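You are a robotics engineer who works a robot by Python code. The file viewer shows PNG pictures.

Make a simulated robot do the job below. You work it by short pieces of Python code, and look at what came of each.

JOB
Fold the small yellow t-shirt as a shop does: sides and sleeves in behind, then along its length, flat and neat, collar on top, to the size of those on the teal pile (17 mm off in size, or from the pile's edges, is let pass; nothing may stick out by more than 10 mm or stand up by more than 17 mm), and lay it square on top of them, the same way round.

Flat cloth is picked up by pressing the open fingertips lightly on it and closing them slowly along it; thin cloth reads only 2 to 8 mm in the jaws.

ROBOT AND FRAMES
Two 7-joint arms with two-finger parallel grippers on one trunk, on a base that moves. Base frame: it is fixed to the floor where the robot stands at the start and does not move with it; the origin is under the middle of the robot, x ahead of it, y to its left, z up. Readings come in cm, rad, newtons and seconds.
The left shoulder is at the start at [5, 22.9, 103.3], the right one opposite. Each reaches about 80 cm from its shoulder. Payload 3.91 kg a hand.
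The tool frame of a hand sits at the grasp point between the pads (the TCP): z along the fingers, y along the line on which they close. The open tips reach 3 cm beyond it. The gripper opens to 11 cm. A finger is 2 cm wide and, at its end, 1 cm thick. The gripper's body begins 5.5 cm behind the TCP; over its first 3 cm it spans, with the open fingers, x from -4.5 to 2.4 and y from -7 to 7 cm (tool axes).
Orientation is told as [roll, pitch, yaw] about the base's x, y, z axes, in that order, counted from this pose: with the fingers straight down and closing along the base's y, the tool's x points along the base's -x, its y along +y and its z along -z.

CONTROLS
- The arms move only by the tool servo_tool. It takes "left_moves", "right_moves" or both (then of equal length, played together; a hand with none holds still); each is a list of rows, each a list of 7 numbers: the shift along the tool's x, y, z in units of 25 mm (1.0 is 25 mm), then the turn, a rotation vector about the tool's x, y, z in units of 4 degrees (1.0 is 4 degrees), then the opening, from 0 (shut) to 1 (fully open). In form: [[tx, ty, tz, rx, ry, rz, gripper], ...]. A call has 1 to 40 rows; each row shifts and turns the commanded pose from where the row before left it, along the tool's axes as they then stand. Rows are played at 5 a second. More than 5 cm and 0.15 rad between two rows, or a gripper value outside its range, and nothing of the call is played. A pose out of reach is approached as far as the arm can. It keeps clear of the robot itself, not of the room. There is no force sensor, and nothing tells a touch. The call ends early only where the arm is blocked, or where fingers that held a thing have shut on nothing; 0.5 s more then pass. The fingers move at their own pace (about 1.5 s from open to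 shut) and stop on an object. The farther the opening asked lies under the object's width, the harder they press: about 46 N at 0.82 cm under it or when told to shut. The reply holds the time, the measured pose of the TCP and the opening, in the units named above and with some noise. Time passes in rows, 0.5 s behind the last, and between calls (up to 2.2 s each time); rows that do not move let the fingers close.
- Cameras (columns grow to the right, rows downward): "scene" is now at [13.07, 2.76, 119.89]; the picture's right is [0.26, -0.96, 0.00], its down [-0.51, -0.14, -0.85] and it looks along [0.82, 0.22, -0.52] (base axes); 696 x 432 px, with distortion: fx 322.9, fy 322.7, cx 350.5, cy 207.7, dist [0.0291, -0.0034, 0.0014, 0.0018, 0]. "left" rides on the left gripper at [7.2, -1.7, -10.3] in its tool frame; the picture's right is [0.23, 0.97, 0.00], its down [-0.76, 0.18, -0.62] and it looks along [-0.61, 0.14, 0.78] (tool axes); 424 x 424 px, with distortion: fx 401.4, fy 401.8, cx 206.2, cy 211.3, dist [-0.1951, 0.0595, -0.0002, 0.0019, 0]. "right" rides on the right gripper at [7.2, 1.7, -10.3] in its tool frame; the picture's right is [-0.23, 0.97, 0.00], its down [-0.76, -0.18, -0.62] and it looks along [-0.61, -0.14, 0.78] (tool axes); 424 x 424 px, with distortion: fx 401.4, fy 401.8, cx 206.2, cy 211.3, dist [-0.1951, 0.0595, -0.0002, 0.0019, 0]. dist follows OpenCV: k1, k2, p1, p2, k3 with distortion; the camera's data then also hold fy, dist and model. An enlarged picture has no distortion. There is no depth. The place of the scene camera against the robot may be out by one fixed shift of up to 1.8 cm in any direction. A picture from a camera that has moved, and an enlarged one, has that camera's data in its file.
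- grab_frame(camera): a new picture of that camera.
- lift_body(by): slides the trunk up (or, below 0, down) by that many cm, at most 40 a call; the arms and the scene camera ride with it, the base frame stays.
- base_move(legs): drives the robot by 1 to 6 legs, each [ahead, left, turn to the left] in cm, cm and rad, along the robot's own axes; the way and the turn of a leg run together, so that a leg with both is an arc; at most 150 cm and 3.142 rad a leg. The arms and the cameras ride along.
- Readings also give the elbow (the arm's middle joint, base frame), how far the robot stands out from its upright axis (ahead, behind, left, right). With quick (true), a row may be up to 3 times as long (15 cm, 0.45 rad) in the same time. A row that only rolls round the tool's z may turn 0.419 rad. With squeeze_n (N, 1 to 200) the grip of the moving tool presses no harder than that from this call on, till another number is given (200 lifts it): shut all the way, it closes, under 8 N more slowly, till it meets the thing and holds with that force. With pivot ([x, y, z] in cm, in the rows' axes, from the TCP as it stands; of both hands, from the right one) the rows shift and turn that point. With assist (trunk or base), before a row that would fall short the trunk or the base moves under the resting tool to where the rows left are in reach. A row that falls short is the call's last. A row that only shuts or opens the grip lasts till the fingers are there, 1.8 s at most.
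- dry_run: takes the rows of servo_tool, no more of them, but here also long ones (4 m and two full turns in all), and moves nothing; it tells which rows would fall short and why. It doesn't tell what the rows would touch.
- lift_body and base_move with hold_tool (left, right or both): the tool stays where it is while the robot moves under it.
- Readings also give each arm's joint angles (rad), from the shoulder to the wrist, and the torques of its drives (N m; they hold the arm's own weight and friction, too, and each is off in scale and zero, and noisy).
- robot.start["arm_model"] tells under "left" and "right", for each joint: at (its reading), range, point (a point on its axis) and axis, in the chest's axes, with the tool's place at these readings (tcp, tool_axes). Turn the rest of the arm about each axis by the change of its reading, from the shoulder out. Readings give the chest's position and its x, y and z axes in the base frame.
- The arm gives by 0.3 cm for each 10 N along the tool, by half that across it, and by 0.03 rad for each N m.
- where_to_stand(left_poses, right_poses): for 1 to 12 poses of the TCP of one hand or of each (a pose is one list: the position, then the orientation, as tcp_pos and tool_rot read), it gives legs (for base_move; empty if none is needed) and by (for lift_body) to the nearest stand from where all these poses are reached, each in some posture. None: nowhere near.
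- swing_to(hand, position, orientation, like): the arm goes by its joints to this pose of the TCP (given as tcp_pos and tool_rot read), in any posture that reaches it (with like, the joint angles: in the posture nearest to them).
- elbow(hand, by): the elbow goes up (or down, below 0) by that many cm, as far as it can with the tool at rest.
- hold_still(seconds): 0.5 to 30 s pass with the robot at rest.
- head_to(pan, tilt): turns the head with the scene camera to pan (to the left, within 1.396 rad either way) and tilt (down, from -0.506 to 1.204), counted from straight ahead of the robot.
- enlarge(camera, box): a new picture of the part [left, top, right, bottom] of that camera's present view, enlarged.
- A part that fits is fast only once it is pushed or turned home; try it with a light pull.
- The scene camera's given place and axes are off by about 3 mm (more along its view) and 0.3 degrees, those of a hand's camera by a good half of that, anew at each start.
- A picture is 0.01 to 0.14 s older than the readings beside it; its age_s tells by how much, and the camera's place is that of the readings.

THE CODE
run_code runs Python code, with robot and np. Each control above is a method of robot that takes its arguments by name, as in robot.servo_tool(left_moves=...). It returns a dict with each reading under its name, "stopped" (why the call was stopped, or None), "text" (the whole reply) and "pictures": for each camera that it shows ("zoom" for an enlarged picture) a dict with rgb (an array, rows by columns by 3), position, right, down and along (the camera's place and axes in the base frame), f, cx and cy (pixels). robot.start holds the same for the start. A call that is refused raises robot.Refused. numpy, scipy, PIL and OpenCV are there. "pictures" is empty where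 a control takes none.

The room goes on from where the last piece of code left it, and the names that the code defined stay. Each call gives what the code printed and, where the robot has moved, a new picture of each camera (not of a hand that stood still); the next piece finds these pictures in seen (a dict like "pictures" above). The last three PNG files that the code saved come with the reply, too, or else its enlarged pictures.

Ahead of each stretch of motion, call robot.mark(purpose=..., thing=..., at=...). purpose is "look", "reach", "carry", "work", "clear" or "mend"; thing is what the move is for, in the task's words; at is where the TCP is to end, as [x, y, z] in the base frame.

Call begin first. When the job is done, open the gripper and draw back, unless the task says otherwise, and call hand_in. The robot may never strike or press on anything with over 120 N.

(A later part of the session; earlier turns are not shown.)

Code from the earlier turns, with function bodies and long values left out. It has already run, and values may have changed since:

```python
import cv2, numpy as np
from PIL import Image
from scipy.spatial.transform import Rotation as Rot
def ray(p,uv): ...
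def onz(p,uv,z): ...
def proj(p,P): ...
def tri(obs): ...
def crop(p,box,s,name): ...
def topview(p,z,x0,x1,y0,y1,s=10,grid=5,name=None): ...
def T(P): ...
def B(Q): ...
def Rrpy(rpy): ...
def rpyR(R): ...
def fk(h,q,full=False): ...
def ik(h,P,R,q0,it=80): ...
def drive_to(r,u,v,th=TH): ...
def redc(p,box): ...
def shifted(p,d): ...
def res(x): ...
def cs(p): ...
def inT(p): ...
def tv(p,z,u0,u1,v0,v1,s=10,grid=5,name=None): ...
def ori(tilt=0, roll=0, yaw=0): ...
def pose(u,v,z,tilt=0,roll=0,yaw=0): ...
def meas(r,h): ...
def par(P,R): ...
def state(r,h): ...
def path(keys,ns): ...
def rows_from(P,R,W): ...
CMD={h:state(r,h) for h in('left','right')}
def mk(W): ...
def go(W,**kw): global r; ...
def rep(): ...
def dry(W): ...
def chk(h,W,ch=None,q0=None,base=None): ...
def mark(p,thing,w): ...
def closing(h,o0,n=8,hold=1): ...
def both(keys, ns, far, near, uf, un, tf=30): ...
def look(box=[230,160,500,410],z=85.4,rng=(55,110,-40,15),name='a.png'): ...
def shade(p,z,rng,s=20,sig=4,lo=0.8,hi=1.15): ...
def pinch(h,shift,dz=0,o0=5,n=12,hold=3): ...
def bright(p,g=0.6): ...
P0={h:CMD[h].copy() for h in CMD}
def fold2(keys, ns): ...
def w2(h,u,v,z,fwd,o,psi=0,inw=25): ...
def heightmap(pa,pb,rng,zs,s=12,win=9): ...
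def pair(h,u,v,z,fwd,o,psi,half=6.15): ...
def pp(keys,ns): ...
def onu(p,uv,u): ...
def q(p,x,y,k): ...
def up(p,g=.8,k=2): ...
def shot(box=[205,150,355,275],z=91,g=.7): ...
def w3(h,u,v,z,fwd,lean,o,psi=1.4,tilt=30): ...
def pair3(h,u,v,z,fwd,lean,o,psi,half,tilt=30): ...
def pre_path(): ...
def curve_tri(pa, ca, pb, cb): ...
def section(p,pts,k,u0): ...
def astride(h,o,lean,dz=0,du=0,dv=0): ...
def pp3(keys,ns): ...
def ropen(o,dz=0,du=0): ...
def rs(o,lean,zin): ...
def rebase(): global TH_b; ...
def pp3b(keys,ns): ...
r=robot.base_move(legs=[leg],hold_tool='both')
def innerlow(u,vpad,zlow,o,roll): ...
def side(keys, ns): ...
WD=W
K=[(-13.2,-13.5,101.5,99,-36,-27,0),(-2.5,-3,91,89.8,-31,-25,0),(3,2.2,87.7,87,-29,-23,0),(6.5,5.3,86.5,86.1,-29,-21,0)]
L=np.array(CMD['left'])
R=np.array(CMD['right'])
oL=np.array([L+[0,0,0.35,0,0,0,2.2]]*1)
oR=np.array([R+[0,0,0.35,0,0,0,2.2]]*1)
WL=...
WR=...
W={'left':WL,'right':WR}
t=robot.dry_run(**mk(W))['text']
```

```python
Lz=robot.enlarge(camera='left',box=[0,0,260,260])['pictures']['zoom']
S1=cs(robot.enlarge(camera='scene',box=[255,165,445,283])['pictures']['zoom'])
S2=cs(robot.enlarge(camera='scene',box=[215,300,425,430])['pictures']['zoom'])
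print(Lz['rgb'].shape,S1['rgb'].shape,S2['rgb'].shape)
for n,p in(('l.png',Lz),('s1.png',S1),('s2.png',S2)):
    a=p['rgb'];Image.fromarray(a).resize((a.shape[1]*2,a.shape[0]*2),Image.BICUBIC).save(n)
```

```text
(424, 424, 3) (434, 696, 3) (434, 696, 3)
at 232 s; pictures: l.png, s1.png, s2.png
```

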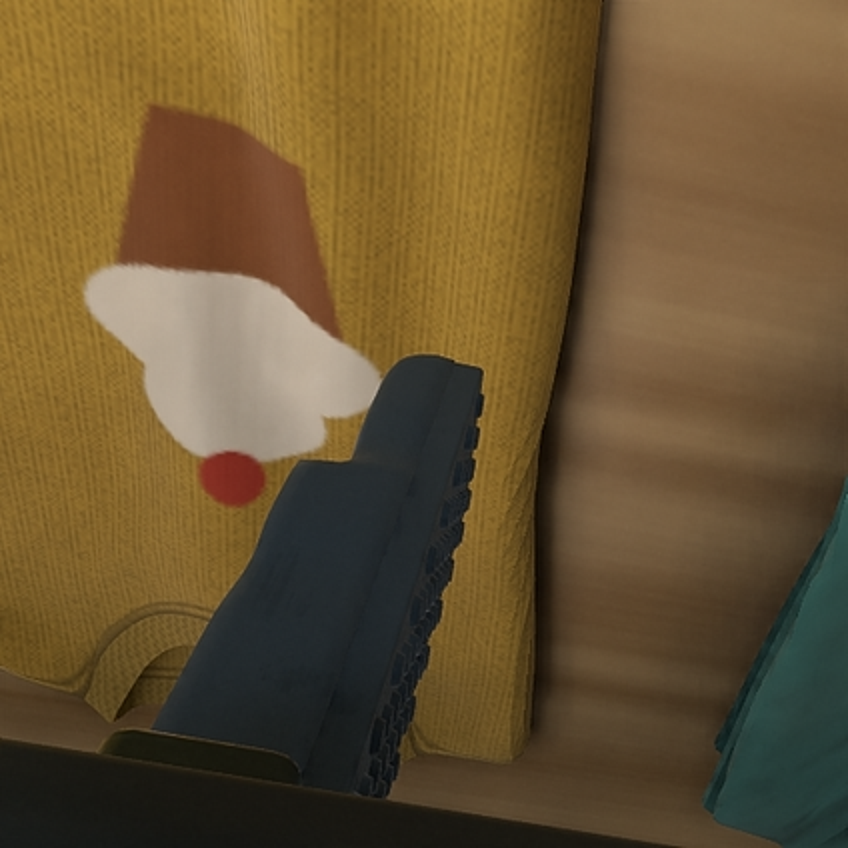

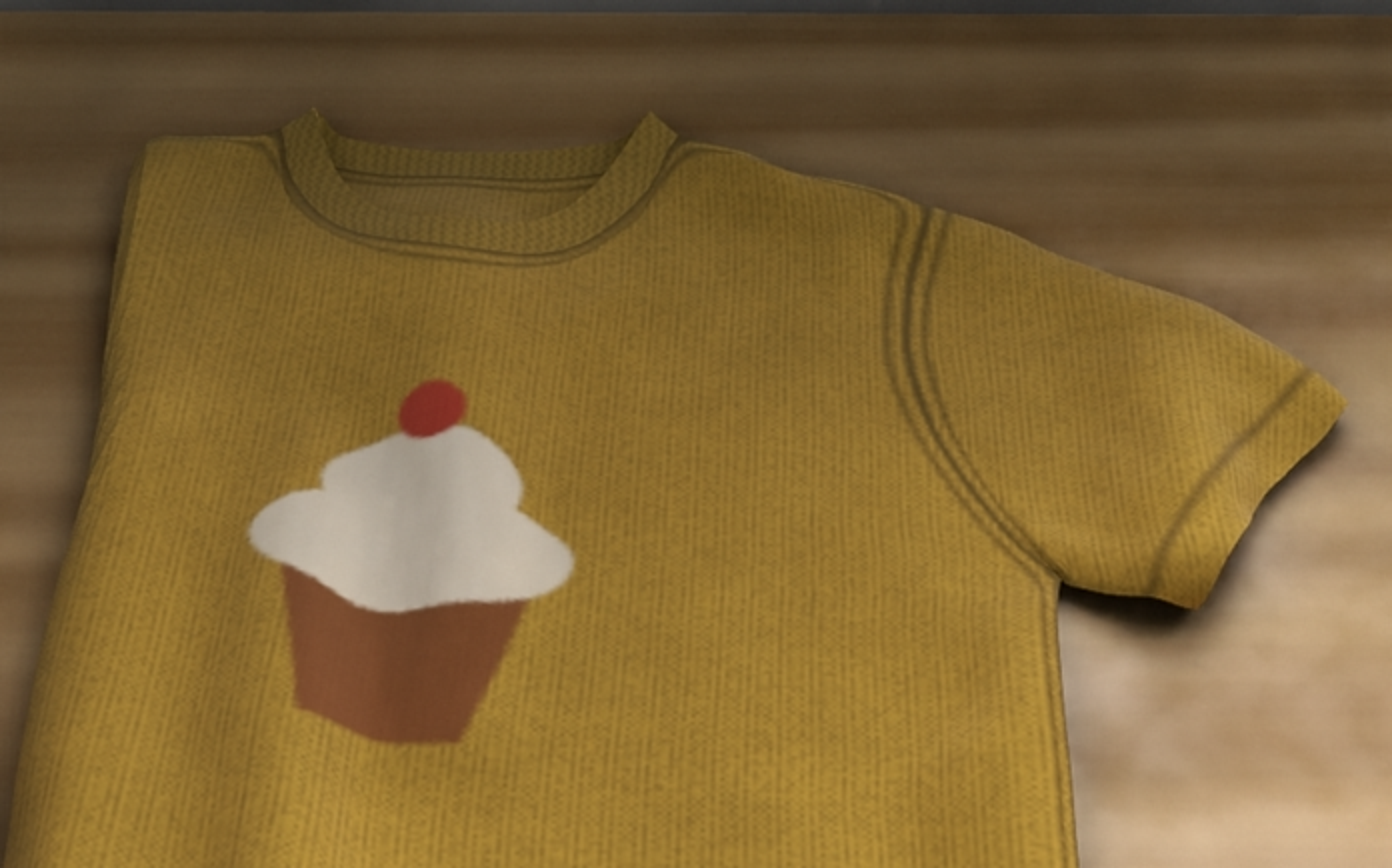

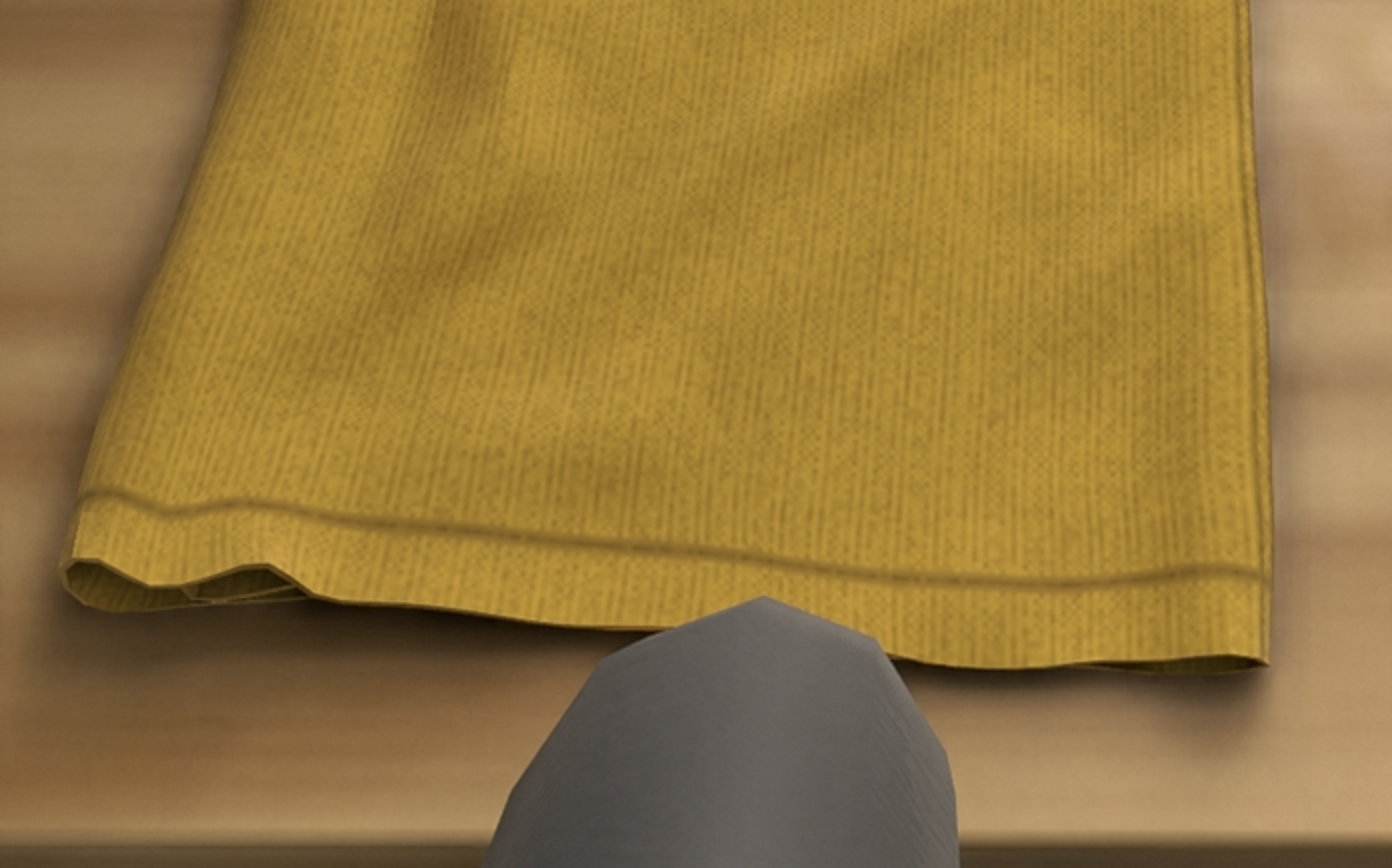

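```python
pts={'Lshoulder':((518,760),(148,141)),'Rcollar':((113,721),(652,112)),'cherry':((232,478),(433,408)),'cupR':((150,104),(460,741)),'cupL':((304,168),(298,707)),'creamR':((84,292),(574,563)),'notchL':((322,417),(323,489)),'cupTopR':((120,263),(527,601)),'cupTopL':((341,338),(282,565))}
for n,(a,b) in pts.items():
    X,e=tri([q(Lz,*a,2),q(S1,*b,2)]);print(n,T(X),np.round(e,1))
def on(p,x,y,z,k=2): return T(onz(p,q(p,x,y,k)[1],z)[0])
for n,a,z in[('Lcollar',(316,108),85.8),('Rcollar',(652,112),85.5),('Rsh seam',(928,208),85.5),('sh mid',(760,160),85.5),('armpit',(1058,572),85.5),('sleeve tip',(1347,403),85.5),('L edge 1',(110,300),86),('L edge 2',(75,520),86),('L edge 3',(20,750),86)]: print(n,on(S1,*a,z))
for n,a,z in[('hemR',(1269,664),85.4),('hemL',(62,572),86),('hemL in',(185,588),85.8),('hem mid',(600,628),85.4),('hem r',(1000,668),85.3),('L edge',(150,285),85.8),('L edge',(240,20),85.8),('R edge',(1250,20),85.4)]: print(n,on(S2,*a,z))
Hm,cf=heightmap(Lz,S1,(76,104,-6,11),np.arange(84.8,88.5,.1),12,7)
np.set_printoptions(linewidth=200,precision=1,suppress=True)
print(np.where(cf>.4,Hm,0)[6::18,6::12]);np.set_printoptions(precision=2)
```

```text
Lshoulder [100.87   9.15  85.77] [0.4 0.6]
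Rcollar [102.89  -6.16  85.56] [0.6 0.7]
cherry [88.63 -0.7  86.66] [0.5 0.6]
cupR [78.41 -2.22 85.88] [1.7 1.7]
cupL [78.59  1.51 86.84] [1.1 1.1]
creamR [84.12 -4.59 85.63] [0.3 0.3]
notchL [85.83  1.87 86.52] [1.  1.1]
cupTopR [82.92 -3.5  85.65] [1.6 1.6]
cupTopL [82.83  2.45 86.98] [1. 1.]
Lcollar [102.58   4.25  85.8 ]
Rcollar [102.89  -6.16  85.5 ]
Rsh seam [ 98.33 -14.47  85.5 ]
sh mid [100.55  -9.5   85.5 ]
armpit [ 84.04 -16.85  85.5 ]
sleeve tip [ 90.21 -25.36  85.5 ]
L edge 1 [93.45  8.87 86.  ]
L edge 2 [85.1   8.18 86.  ]
L edge 3 [77.87  8.01 86.  ]
hemR [ 58.1  -15.03  85.4 ]
hemL [59.34  8.2  86.  ]
hemL in [59.14  5.82 85.8 ]
hem mid [58.63 -2.22 85.4 ]
hem r [58.02 -9.9  85.3 ]
L edge [65.09  8.06 85.8 ]
L edge [71.46  7.61 85.8 ]
R edge [ 71.92 -16.24  85.4 ]
[[86.6 85.6 85.6 85.7 85.7 86.6  0.   0.   0.   0.   0.   0.   0.   0.   0.   0.   0. ]
 [85.4 85.8 85.8 85.7 85.8 85.7  0.   0.   0.   0.   0.   0.   0.   0.   0.  85.7 85.8]
 [85.8 86.5 86.6 86.4 86.  85.8  0.   0.   0.   0.   0.   0.   0.   0.   0.  85.7 85.7]
 [85.9 86.7 86.7 87.9 88.1  0.   0.   0.   0.   0.   0.   0.   0.   0.   0.  85.7 85.7]
 [86.  86.  86.8 88.5  0.   0.   0.   0.   0.   0.   0.   0.   0.   0.   0.  85.4 85.5]
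 [86.  86.  85.9 86.8  0.   0.   0.   0.   0.   0.   0.   0.   0.   0.   0.  85.4  0. ]
 [85.9 86.  86.  86.8  0.   0.   0.   0.   0.   0.   0.   0.   0.   0.   0.   0.   0. ]
 [86.  86.1 86.1 86.9  0.   0.   0.   0.   0.   0.   0.   0.   0.   0.   0.   0.   0. ]
 [86.1 86.2 86.2 86.3  0.   0.   0.   0.   0.   0.   0.   0.   0.   0.   0.   0.  86.9]
 [85.1 86.1 86.2  0.   0.   0.   0.   0.   0.   0.   0.   0.  86.9  0.   0.   0.  85.6]
 [ 0.   0.  86.3 86.3  0.   0.   0.   0.   0.  85.9 86.  86.5 86.7 86.9  0.   0.  86.9]
 [ 0.   0.  86.4 86.4  0.   0.   0.   0.   0.  86.3 86.1 86.4 86.6 86.5 86.2 87.  87. ]
 [ 0.   0.  86.5 86.5  0.   0.  86.7 86.7 86.6 86.5 86.5 86.3 86.2 86.2 86.2 86.1 87. ]
 [ 0.   0.  86.4 86.7  0.   0.  86.9 86.9 86.9 86.9 86.9 85.5 85.6 85.4 85.4 85.7 85.7]
 [ 0.   0.   0.  86.6 85.4  0.   0.  87.3 87.5 87.7 87.7 85.4 85.6 85.5 85.4 85.4 85.7]
 [ 0.   0.   0.  86.1 85.4  0.   0.   0.  87.2 87.6  0.  85.6 85.8 85.9 85.8 85.8 84.8]
 [ 0.   0.   0.   0.  85.5  0.   0.   0.  87.2 87.2 87.2 85.  86.  86.  85.9  0.   0. ]
 [ 0.   0.   0.   0.   0.   0.   0.   0.   0.   0.   0.   0.   0.   0.   0.   0.   0. ]
 [ 0.   0.  88.2  0.   0.   0.  85.3  0.   0.  85.7 85.7  0.   0.   0.   0.   0.   0. ]]
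at 232 s; pictures: none, as the robot has not moved
```

```python
print('P0',P0)
PF=np.array([98.3,-8.9,85.45,30,0,-3.5,5]);PN=np.array([60.3,-6.6,85.0,0,0,-3.5,5])
WA={'right':path([CMD['right'],[89,-16,98,25,0,-2,5],PF+[-1,0,4,0,0,0,0],PF+[0,0,1.2,0,0,0,0]],[5,4,3]),
    'left':path([CMD['left'],[65,1,97,4,0,-2,5],PN+[0,0,4,0,0,0,0],PN+[0,0,1.2,0,0,0,0]],[5,4,3])}
dry(WA)
# whole fold, coarse, for reach only
W={'right':np.vstack([WA['right'],path([WA['right'][-1],[98.6,-1,97,30,8,-1,0],[98.6,7,103,30,18,3,0],[99.5,-2,94,30,30,5,0],[100.5,-9.5,86.5,30,30,5,0]],[5,4,5,4])]),
   'left':np.vstack([WA['left'],path([WA['left'][-1],[60.6,-1,95,0,0,-1,0],[61,3.5,101,0,5,3,0],[62,-5,93,0,25,5,0],[62.9,-13,86.1,0,30,5,0]],[5,4,5,4])])}
dry(W)
```

```text
P0 {'left': array([ 61.08, -11.62,  85.02,   0.  ,   0.  ,  -2.  ,   0.  ]), 'right': array([ 99.28, -13.32,  85.37,  30.  ,   0.  ,  -2.  ,   0.  ])}
every row is in reach
every row is in reach
at 232 s; pictures: scene
```

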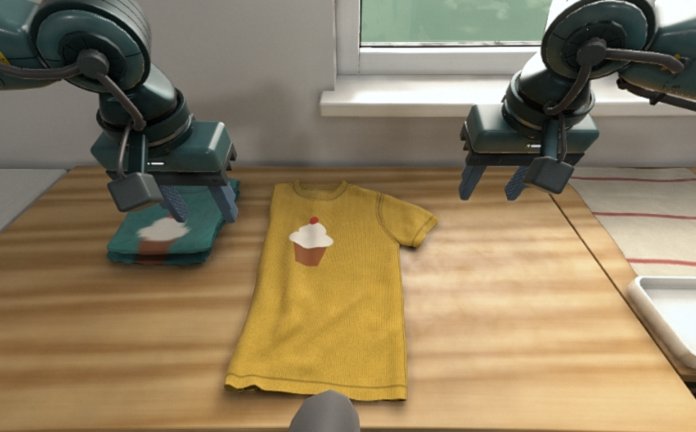

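```python
PF=np.array([98.3,-8.9,85.4,30,0,-3.5,5]);PN=np.array([60.3,-7.0,85.02,0,0,-3.5,4.5])
WA={'right':path([CMD['right'],[89,-16,98,25,0,-2,5],PF+[-1,0,4.5,0,0,0,0],PF+[0,0,1.6,0,0,0,0]],[5,4,3]),
    'left':path([CMD['left'],[65,1,97,4,0,-2,4.5],PN+[0,0,4.5,0,0,0,0],PN+[0,0,1.6,0,0,0,0]],[5,4,3])}
mark('reach','small yellow t-shirt: right fold line',PF)
go(WA)
for h in('left','right'):
    p=r['pictures'][h];im=up(p).copy()
    u0,v0=(60,-7) if h=='left' else (98,-9)
    for du in range(-4,5,2):
        for dv in range(-8,9,2):
            x,y=proj(p,B([u0+du,v0+dv,85.4]))[0]*2+.5
            if 0<x<848 and 0<y<848:
                cv2.circle(im,(int(x),int(y)),3,(0,255,255) if (du or dv) else (255,0,0),-1)
    Image.fromarray(im).save(h+'.png')
```

```text
t 235.2 stopped None
left [60.25 -7.05 86.68  0.16 -0.24 -3.44  4.45] dev [-0.05 -0.05  0.06  0.16 -0.24  0.06] tq [10.9  -0.08  4.43  0.91 -0.05  0.07  0.1 ]
right [98.34 -8.86 87.04 29.98  0.07 -3.54  4.93] dev [ 0.04  0.04  0.04 -0.02  0.07 -0.04] tq [18.21 -1.1   4.28  1.32 -0.41 -0.21  0.1 ]
Traceback (most recent call last):
  File "code102", line 7, in <module>
    p=r['pictures'][h];im=up(p).copy()
      ~~~~~~~~~~~~~^^^
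KeyError: 'left'
at 235 s; pictures: scene, right, left
```

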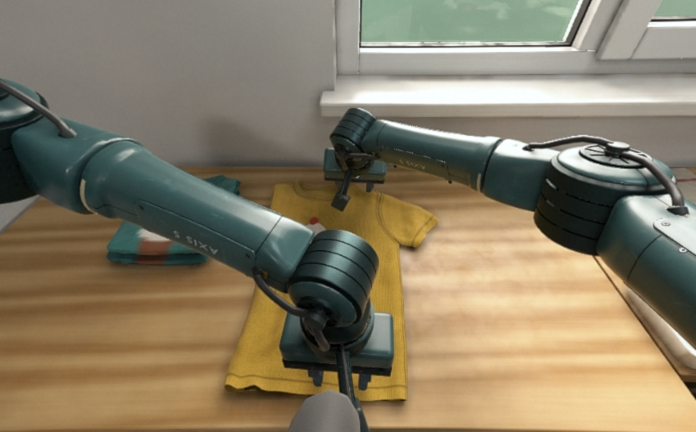

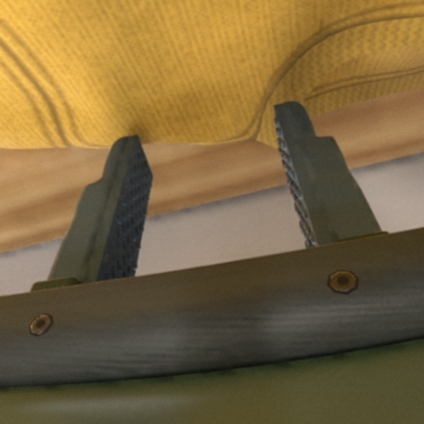

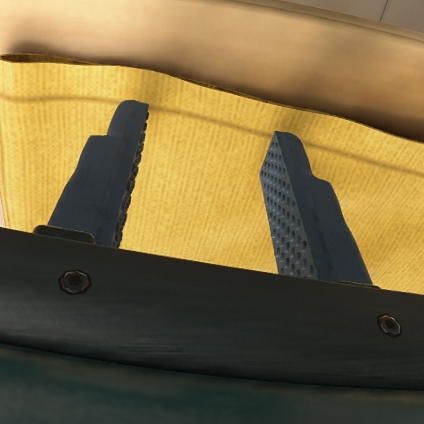

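```python
def foot(w):
    # corners of both finger ends in the table frame
    out=[]
    Pb,Rm=pose(*w[:6]);Rm=Rm.as_matrix() if hasattr(Rm,'as_matrix') else Rm
    for s in(-1,1):
        out.append([Pb+Rm@np.array([x,s*(w[6]/2+y),3]) for x,y in((-1,0),(1,0),(1,1),(-1,1))])
    return np.array(out)
for h,w,rng in(('left',PN,(55,66,-16,4)),('right',PF,(92,105,-17,2))):
    p=seen[h];im=up(p).copy()
    for f in foot(w):
        cv2.polylines(im,[(proj(p,f)*2+.5).astype(np.int32)],True,(255,0,0),1)
    Image.fromarray(im).save(h+'.png')
    Image.fromarray(tv(p,85.35,*rng,40,2)).save(h+'t.png')
    print(np.round([T(a) for a in foot(w).reshape(-1,3)],1).tolist())
a=Image.open('leftt.png');b=Image.open('rightt.png');c=Image.new('RGB',(800,a.height+b.height));c.paste(b,(0,0));c.paste(a,(0,b.height));c.save('a.png')
Image.open('left.png').save('l.png');Image.open('right.png').save('r.png')
```

```text
[[61.2, -9.3, 85.0], [59.2, -9.2, 85.0], [59.1, -10.2, 85.0], [61.1, -10.3, 85.0], [61.4, -4.8, 85.0], [59.4, -4.7, 85.0], [59.5, -3.7, 85.0], [61.5, -3.8, 85.0]]
[[99.0, -11.5, 85.8], [97.3, -11.3, 84.8], [97.3, -12.3, 84.8], [99.0, -12.5, 85.8], [99.3, -6.5, 86.0], [97.6, -6.3, 85.0], [97.6, -5.3, 85.0], [99.3, -5.5, 86.0]]
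at 235 s; pictures: a.png, l.png, r.png
```

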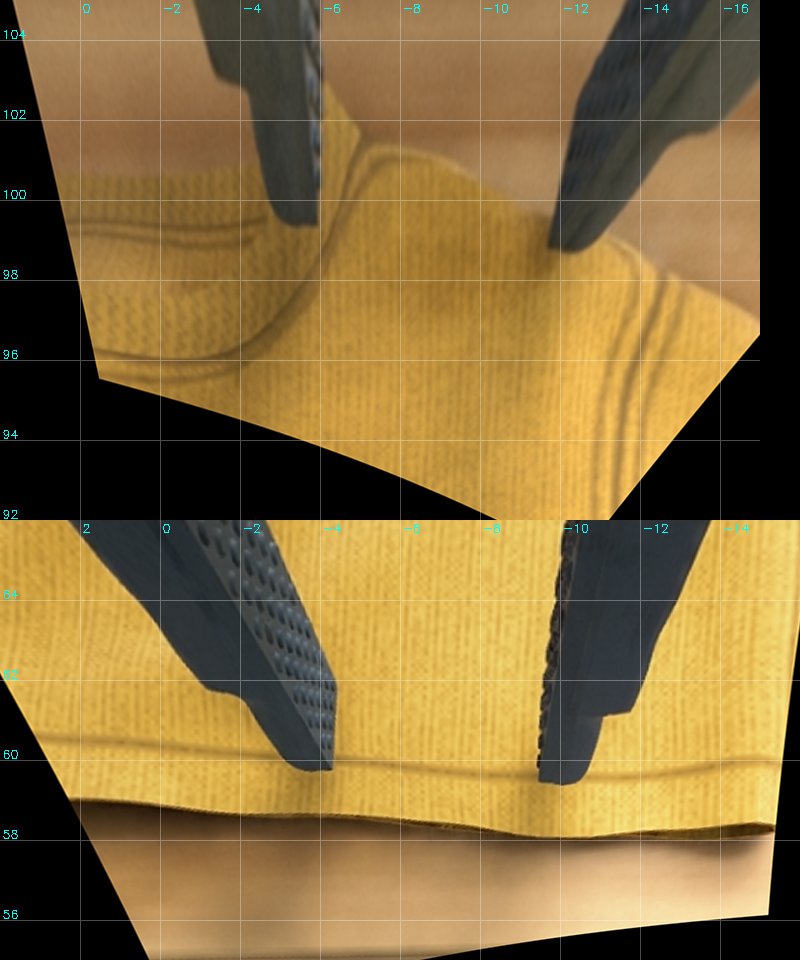

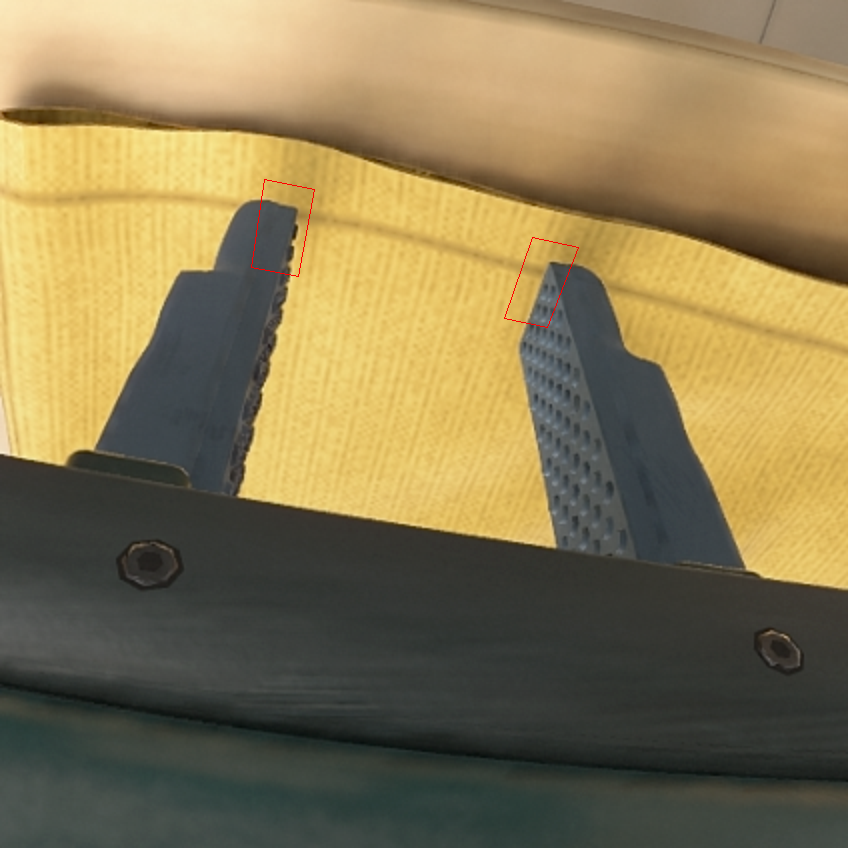

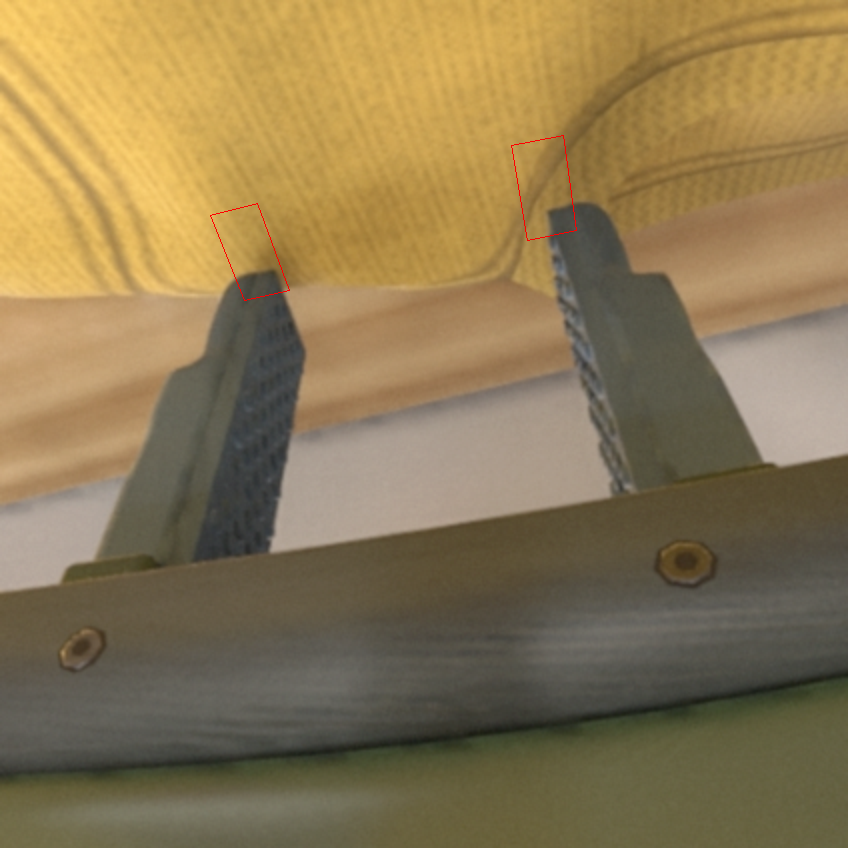

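```python
def w4(u,v,z,tilt,roll,psi,o):
    M=Rot.from_euler('z',psi,degrees=True)*Rot.from_euler('x',roll,degrees=True)*Rot.from_euler('y',-tilt,degrees=True)
    e=M.as_euler('zyx',degrees=True)
    return np.array([u,v,z,-e[1],e[2],e[0],o])
PF=w4(97.95,-8.95,85.37,30,0,-3,4.4);PN=w4(60.15,-7.1,85.0,0,0,-3,4.2)
print(PF,PN,np.round([T(a) for a in foot(PF).reshape(-1,3)],2)[:,2])
W={'right':path([CMD['right'],PF+[0,0,.5,0,0,0,0],PF],[2,2]),'left':path([CMD['left'],PN+[0,0,.5,0,0,0,0],PN],[2,2])}
go(W)
```

```text
[97.95 -8.95 85.37 29.95 -1.73 -3.46  4.4 ] [60.15 -7.1  85.   -0.   -0.   -3.    4.2 ] [85.87 84.87 84.87 85.87 85.87 84.87 84.87 85.87]
t 236.5 stopped None
left [60.08 -7.15 85.16  0.22 -0.18 -2.92  4.18] dev [-0.07 -0.05  0.16  0.22 -0.18  0.08] tq [11.08 -0.36  4.25  1.23  0.1   0.11  0.06]
right [97.96 -8.87 85.54 30.1  -1.63 -3.44  4.42] dev [0.01 0.08 0.17 0.14 0.1  0.02] tq [16.05 -0.6   3.77  0.71 -0.33 -0.03  0.07]
at 236 s; pictures: scene, right, left
```

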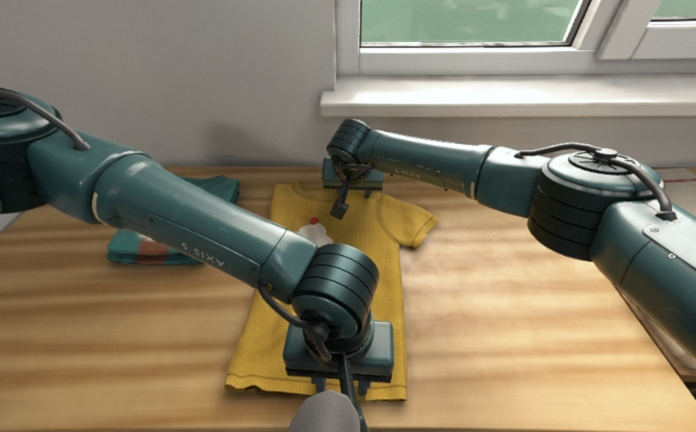

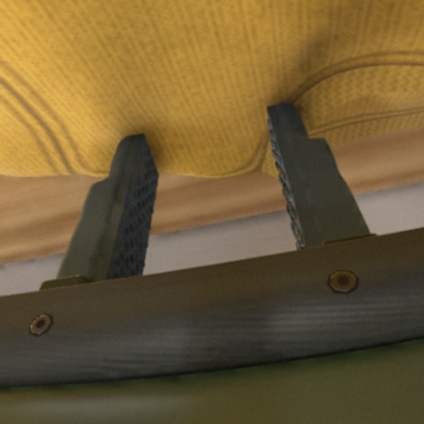

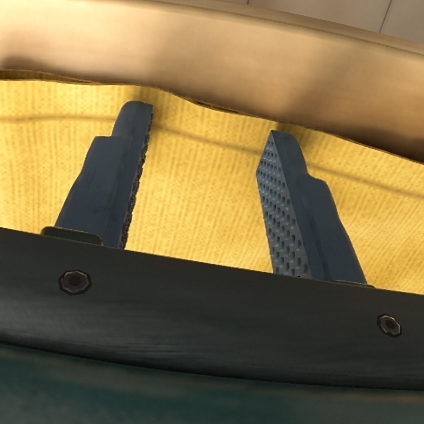

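```python
mark('work','small yellow t-shirt: pinch the right fold line',PF)
go({'right':closing('right',4.4),'left':closing('left',4.2)})
Z=look([215,160,485,410],85.6,(55,110,-35,15))
```

```text
t 244.7 stopped None
left [60.04 -7.16 85.14 -0.01 -0.11 -2.92  0.44] dev [-0.11 -0.06  0.14 -0.01 -0.11  0.08] tq [10.77  0.04  3.66  0.49 -0.05  0.2   0.07]
right [97.93 -8.87 85.53 30.15 -1.7  -3.58  0.34] dev [-0.02  0.08  0.16  0.2   0.03 -0.12] tq [15.8  -1.37  3.58  0.87 -0.2   0.01  0.06]
at 245 s; pictures: scene, right, left, a.png, z.png
```

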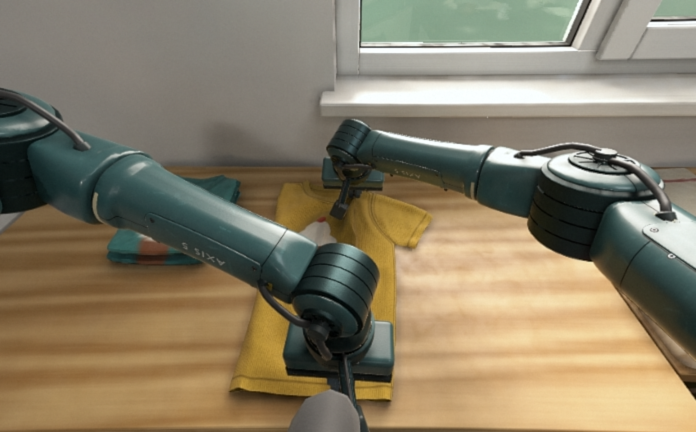

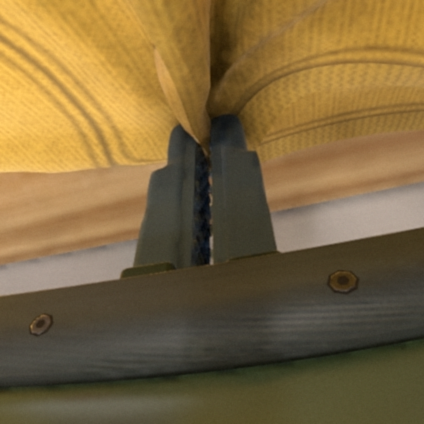

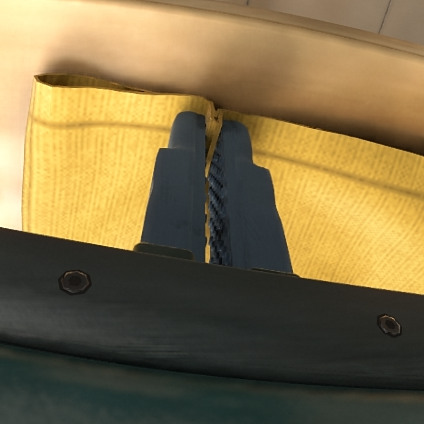

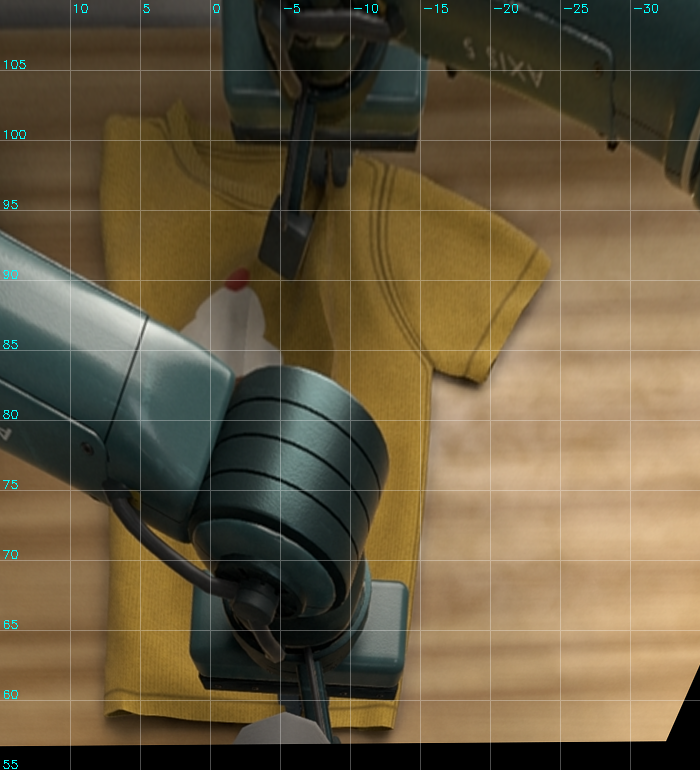

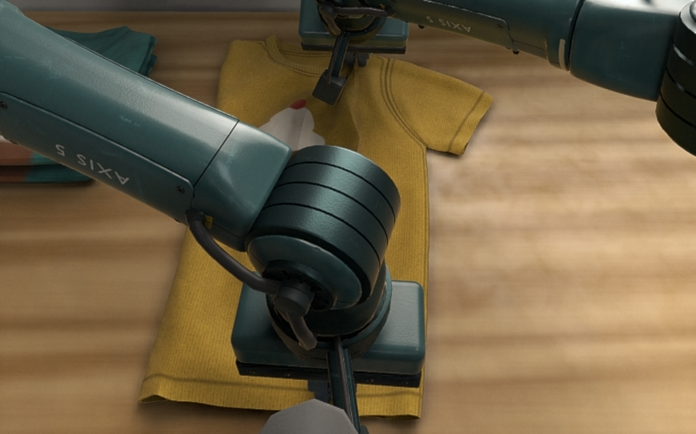

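```python
KF=[w4(97.95,-8.6,87,30,0,-3,0),w4(98.0,-7.2,90.5,30,2,-2.5,0),w4(98.1,-2.5,97.5,30,8,-1,0),w4(98.2,3,101.7,30,14,1,0),w4(98.3,6.2,103.2,30,18,2,0)]
KN=[w4(60.15,-6.8,86.5,0,0,-3,0),w4(60.2,-5.8,89.5,0,0,-2.5,0),w4(60.3,-2,95.5,0,0,-1,0),w4(60.4,2.2,99.7,0,2,1,0),w4(60.5,4.8,101.4,0,5,2,0)]
ns=[2,2,3,3,3]
W={'right':path([CMD['right']]+KF,ns),'left':path([CMD['left']]+KN,ns)}
t=robot.dry_run(**mk(W))['text'];print(t)
if 'every row' in t:
    mark('work','small yellow t-shirt: fold the right side and sleeve in behind',KF[-1])
    go(W)
    Z=look([170,100,440,410],85.6,(55,110,-25,25))
```

```text
every row is in reach
t 250.2 stopped None
left [ 60.39   4.78 101.53  -0.27   4.69   1.93   0.41] dev [-0.11 -0.02  0.13 -0.1  -0.31 -0.06] tq [10.21 -0.7   3.92 -1.51  0.12  0.25  0.02]
right [ 98.31   6.25 103.25  29.22  19.     2.28   0.34] dev [ 0.01  0.05  0.05 -0.15 -0.09  0.1 ] tq [17.54  0.19  2.91  1.62 -0.28 -0.65  0.14]
at 250 s; pictures: scene, right, left, a.png, z.png
```

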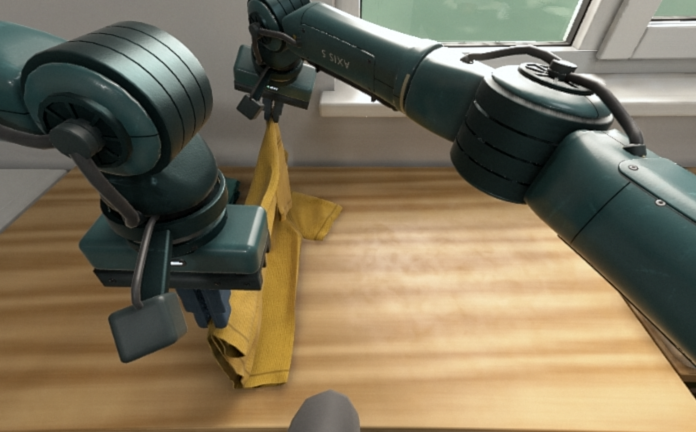

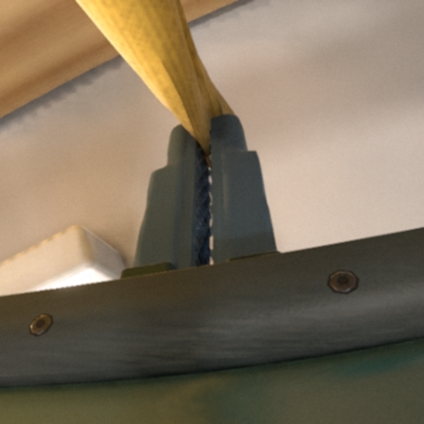

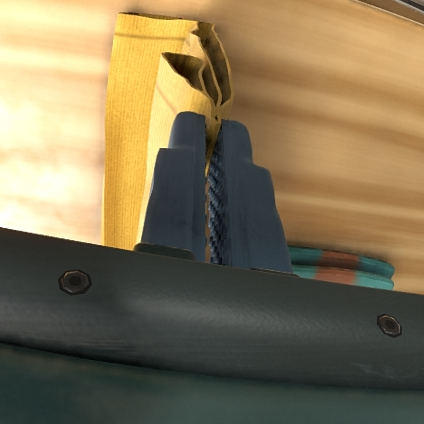

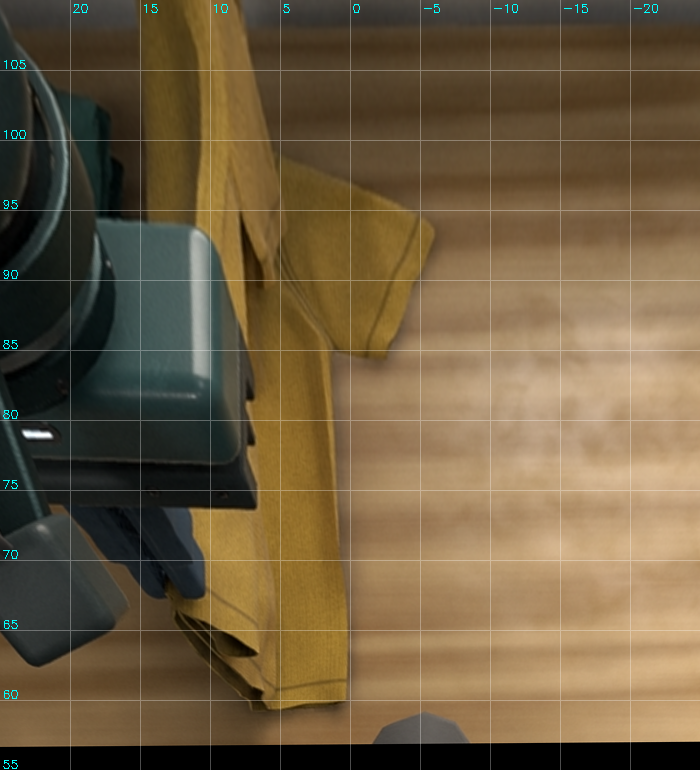

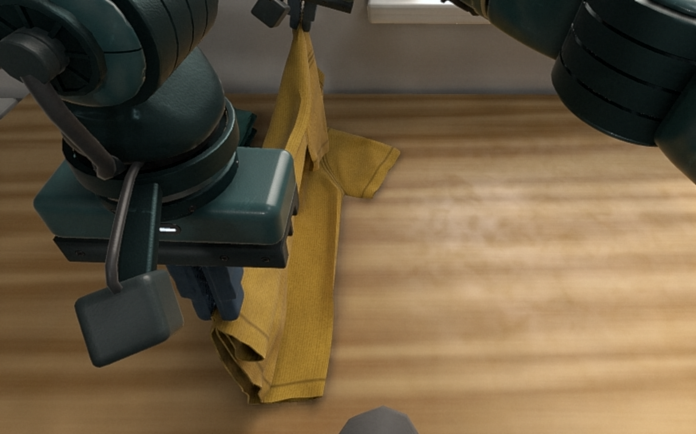

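```python
A1=cs(robot.enlarge(camera='scene',box=[200,110,410,270])['pictures']['zoom'])
A2=robot.enlarge(camera='left',box=[90,0,250,160])['pictures']['zoom']
Image.fromarray(bright(A1,.8)).resize((A1['rgb'].shape[1]*2,A1['rgb'].shape[0]*2),Image.BICUBIC).save('a.png')
Image.fromarray(up(A2,1)).save('b.png')
Image.fromarray(tv(seen['left'],85.4,55,80,-5,15,30,2)).save('c.png')
```

```text
at 251 s; pictures: a.png, b.png, c.png
```

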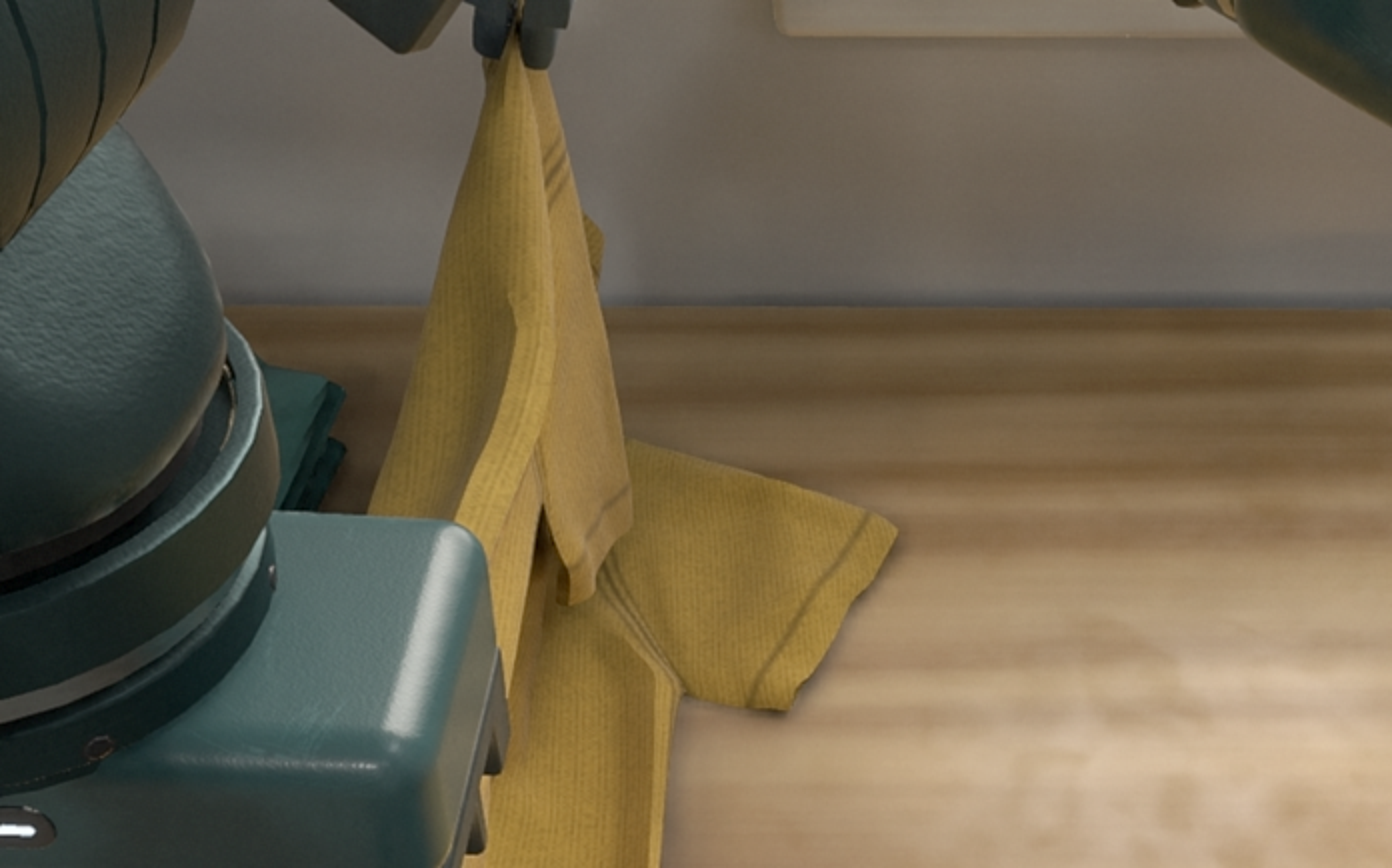

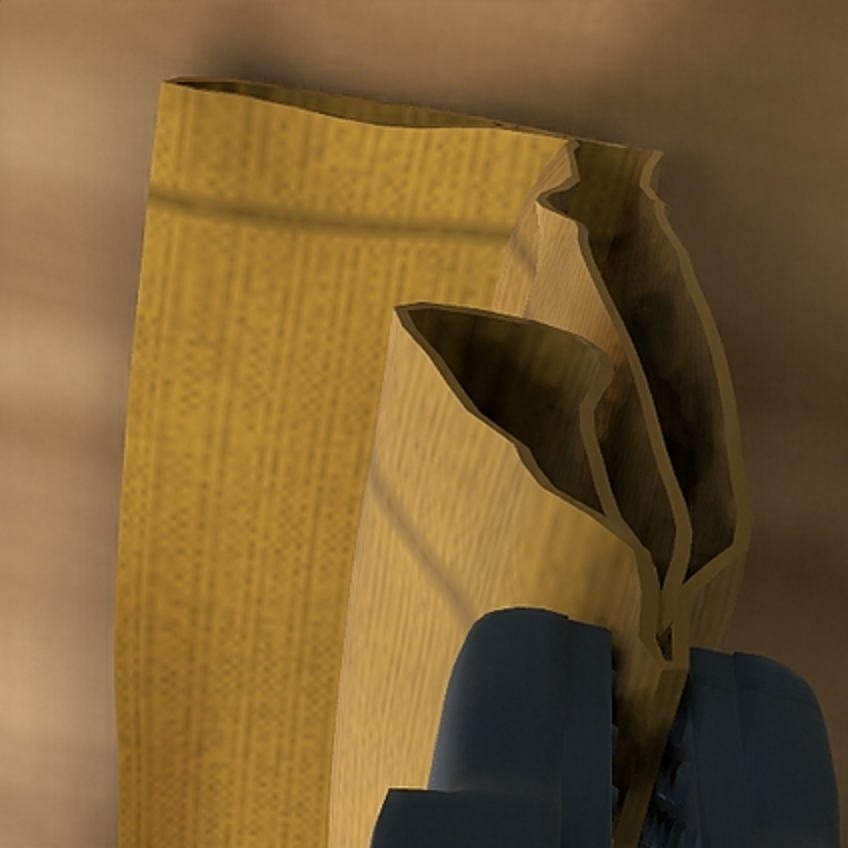

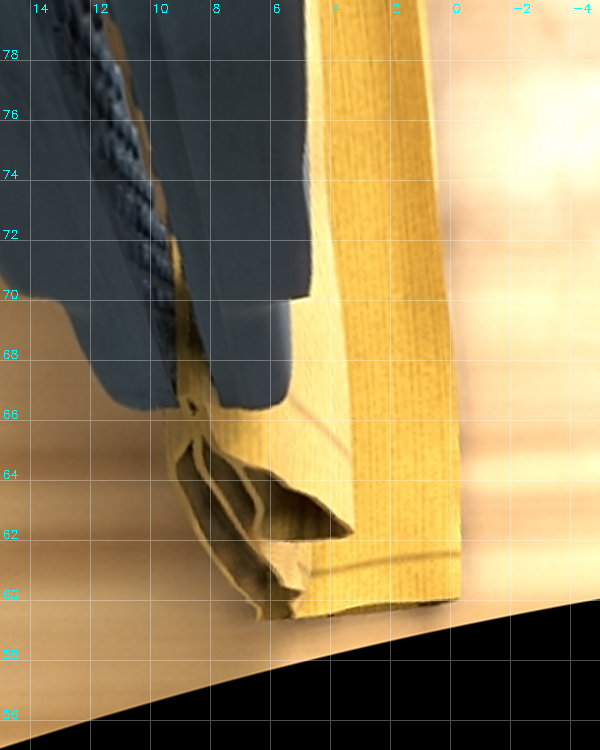

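```python
def at_u(p,x,y,u,k=2):
    o=T(np.array(p['position']));d=T(np.array(p['position'])+ray(p,q(p,x,y,k)[1])[0])-o
    return o+d*(u-o[0])/d[0]
for n,a,us in[('tip',(632,525),(88,90,92)),('cuff low',(570,603),(82,84,86)),('armpit',(540,455),(82,84,86)),('collar',(602,240),(101,103)),('seam top',(555,160),(96,98)),('panel',(372,505),(80,85,90,95)),('grip',(515,60),(98,))]:
    print(n,[np.round(at_u(A1,*a,u),1).tolist() for u in us])
for n,a in[('Lsleeve tip',(898,530)),('Larmpit',(683,692)),('top edge',(630,440)),('seam',(605,565)),('cuff',(787,711))]: print(n,on(A1,*a,85.5))
```

```text
tip [[88.0, 2.8, 90.8], [90.0, 3.2, 88.9], [92.0, 3.7, 87.1]]
cuff low [[82.0, 3.6, 93.0], [84.0, 4.2, 91.0], [86.0, 4.8, 89.0]]
armpit [[82.0, 3.6, 98.9], [84.0, 4.2, 97.2], [86.0, 4.8, 95.5]]
collar [[101.0, 5.4, 93.6], [103.0, 5.8, 92.3]]
seam top [[96.0, 5.4, 100.1], [98.0, 5.9, 98.9]]
panel [[80.0, 7.9, 98.8], [85.0, 10.1, 94.3], [90.0, 12.3, 89.8], [95.0, 14.5, 85.3]]
grip [[98.0, 6.7, 102.7]]
Lsleeve tip [93.58 -6.05 85.5 ]
Larmpit [85.18  1.21 85.5 ]
top edge [98.84  4.93 85.5 ]
seam [91.53  4.86 85.5 ]
cuff [84.34 -2.46 85.5 ]
at 251 s; pictures: none, as the robot has not moved
```

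```python
def both(F,N,D=37.8):
    # F: u,v,z,roll ; N: v,z,roll
    KF=[];KN=[]
    for (u,v,z,ro),(v2,z2,ro2) in zip(F,N):
        du=np.sqrt(D*D-(v-v2)**2-(z-z2)**2);psi=np.degrees(np.arctan2(v-v2,du))
        KF.append(w4(u,v,z,30,ro,psi,0));KN.append(w4(u-du,v2,z2,0,ro2,psi,0))
    return KF,KN
F=[(98.2,9.9,102.3,27),(98.2,9.6,100.2,30),(98.4,6,99.2,30),(98.6,2.5,96.2,30),(98.8,-0.8,92.3,30),(98.9,-4.2,89,30),(99.0,-7.4,86.5,30)]
N=[(6.3,100.5,12),(5.9,99.0,17),(3.8,97.3,22),(1.7,94.6,27),(-0.8,91.3,30),(-4.2,88.5,30),(-7.8,86.1,30)]
KF,KN=both(F,N);ns=[3,2,3,3,3,3,3]
W={'right':path([CMD['right']]+KF,ns),'left':path([CMD['left']]+KN,ns)}
t=robot.dry_run(**mk(W))['text'];print(t)
WD=W
if 'every row' in t:
    mark('work','small yellow t-shirt: fold the right side and sleeve in behind',KF[-1])
    go({h:WD[h][:11] for h in WD})
    A1=cs(robot.enlarge(camera='scene',box=[200,130,410,290])['pictures']['zoom'])
    Image.fromarray(bright(A1,.8)).resize((1392,868),Image.BICUBIC).save('a.png')
```

```text
every row is in reach
t 253.4 stopped None
left [60.73  1.7  94.67 -0.34 26.93  1.05  0.41] dev [-0.11 -0.    0.07  0.21 -0.07 -0.03] tq [11.29  0.89  4.4  -0.1   0.14  0.42  0.  ]
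right [98.61  2.55 96.18 29.52 30.96  1.41  0.34] dev [ 0.01  0.05 -0.02  0.13  0.37  0.2 ] tq [18.46 -1.83  4.97  1.65 -0.1  -0.62  0.14]
at 254 s; pictures: scene, right, left, a.png
```

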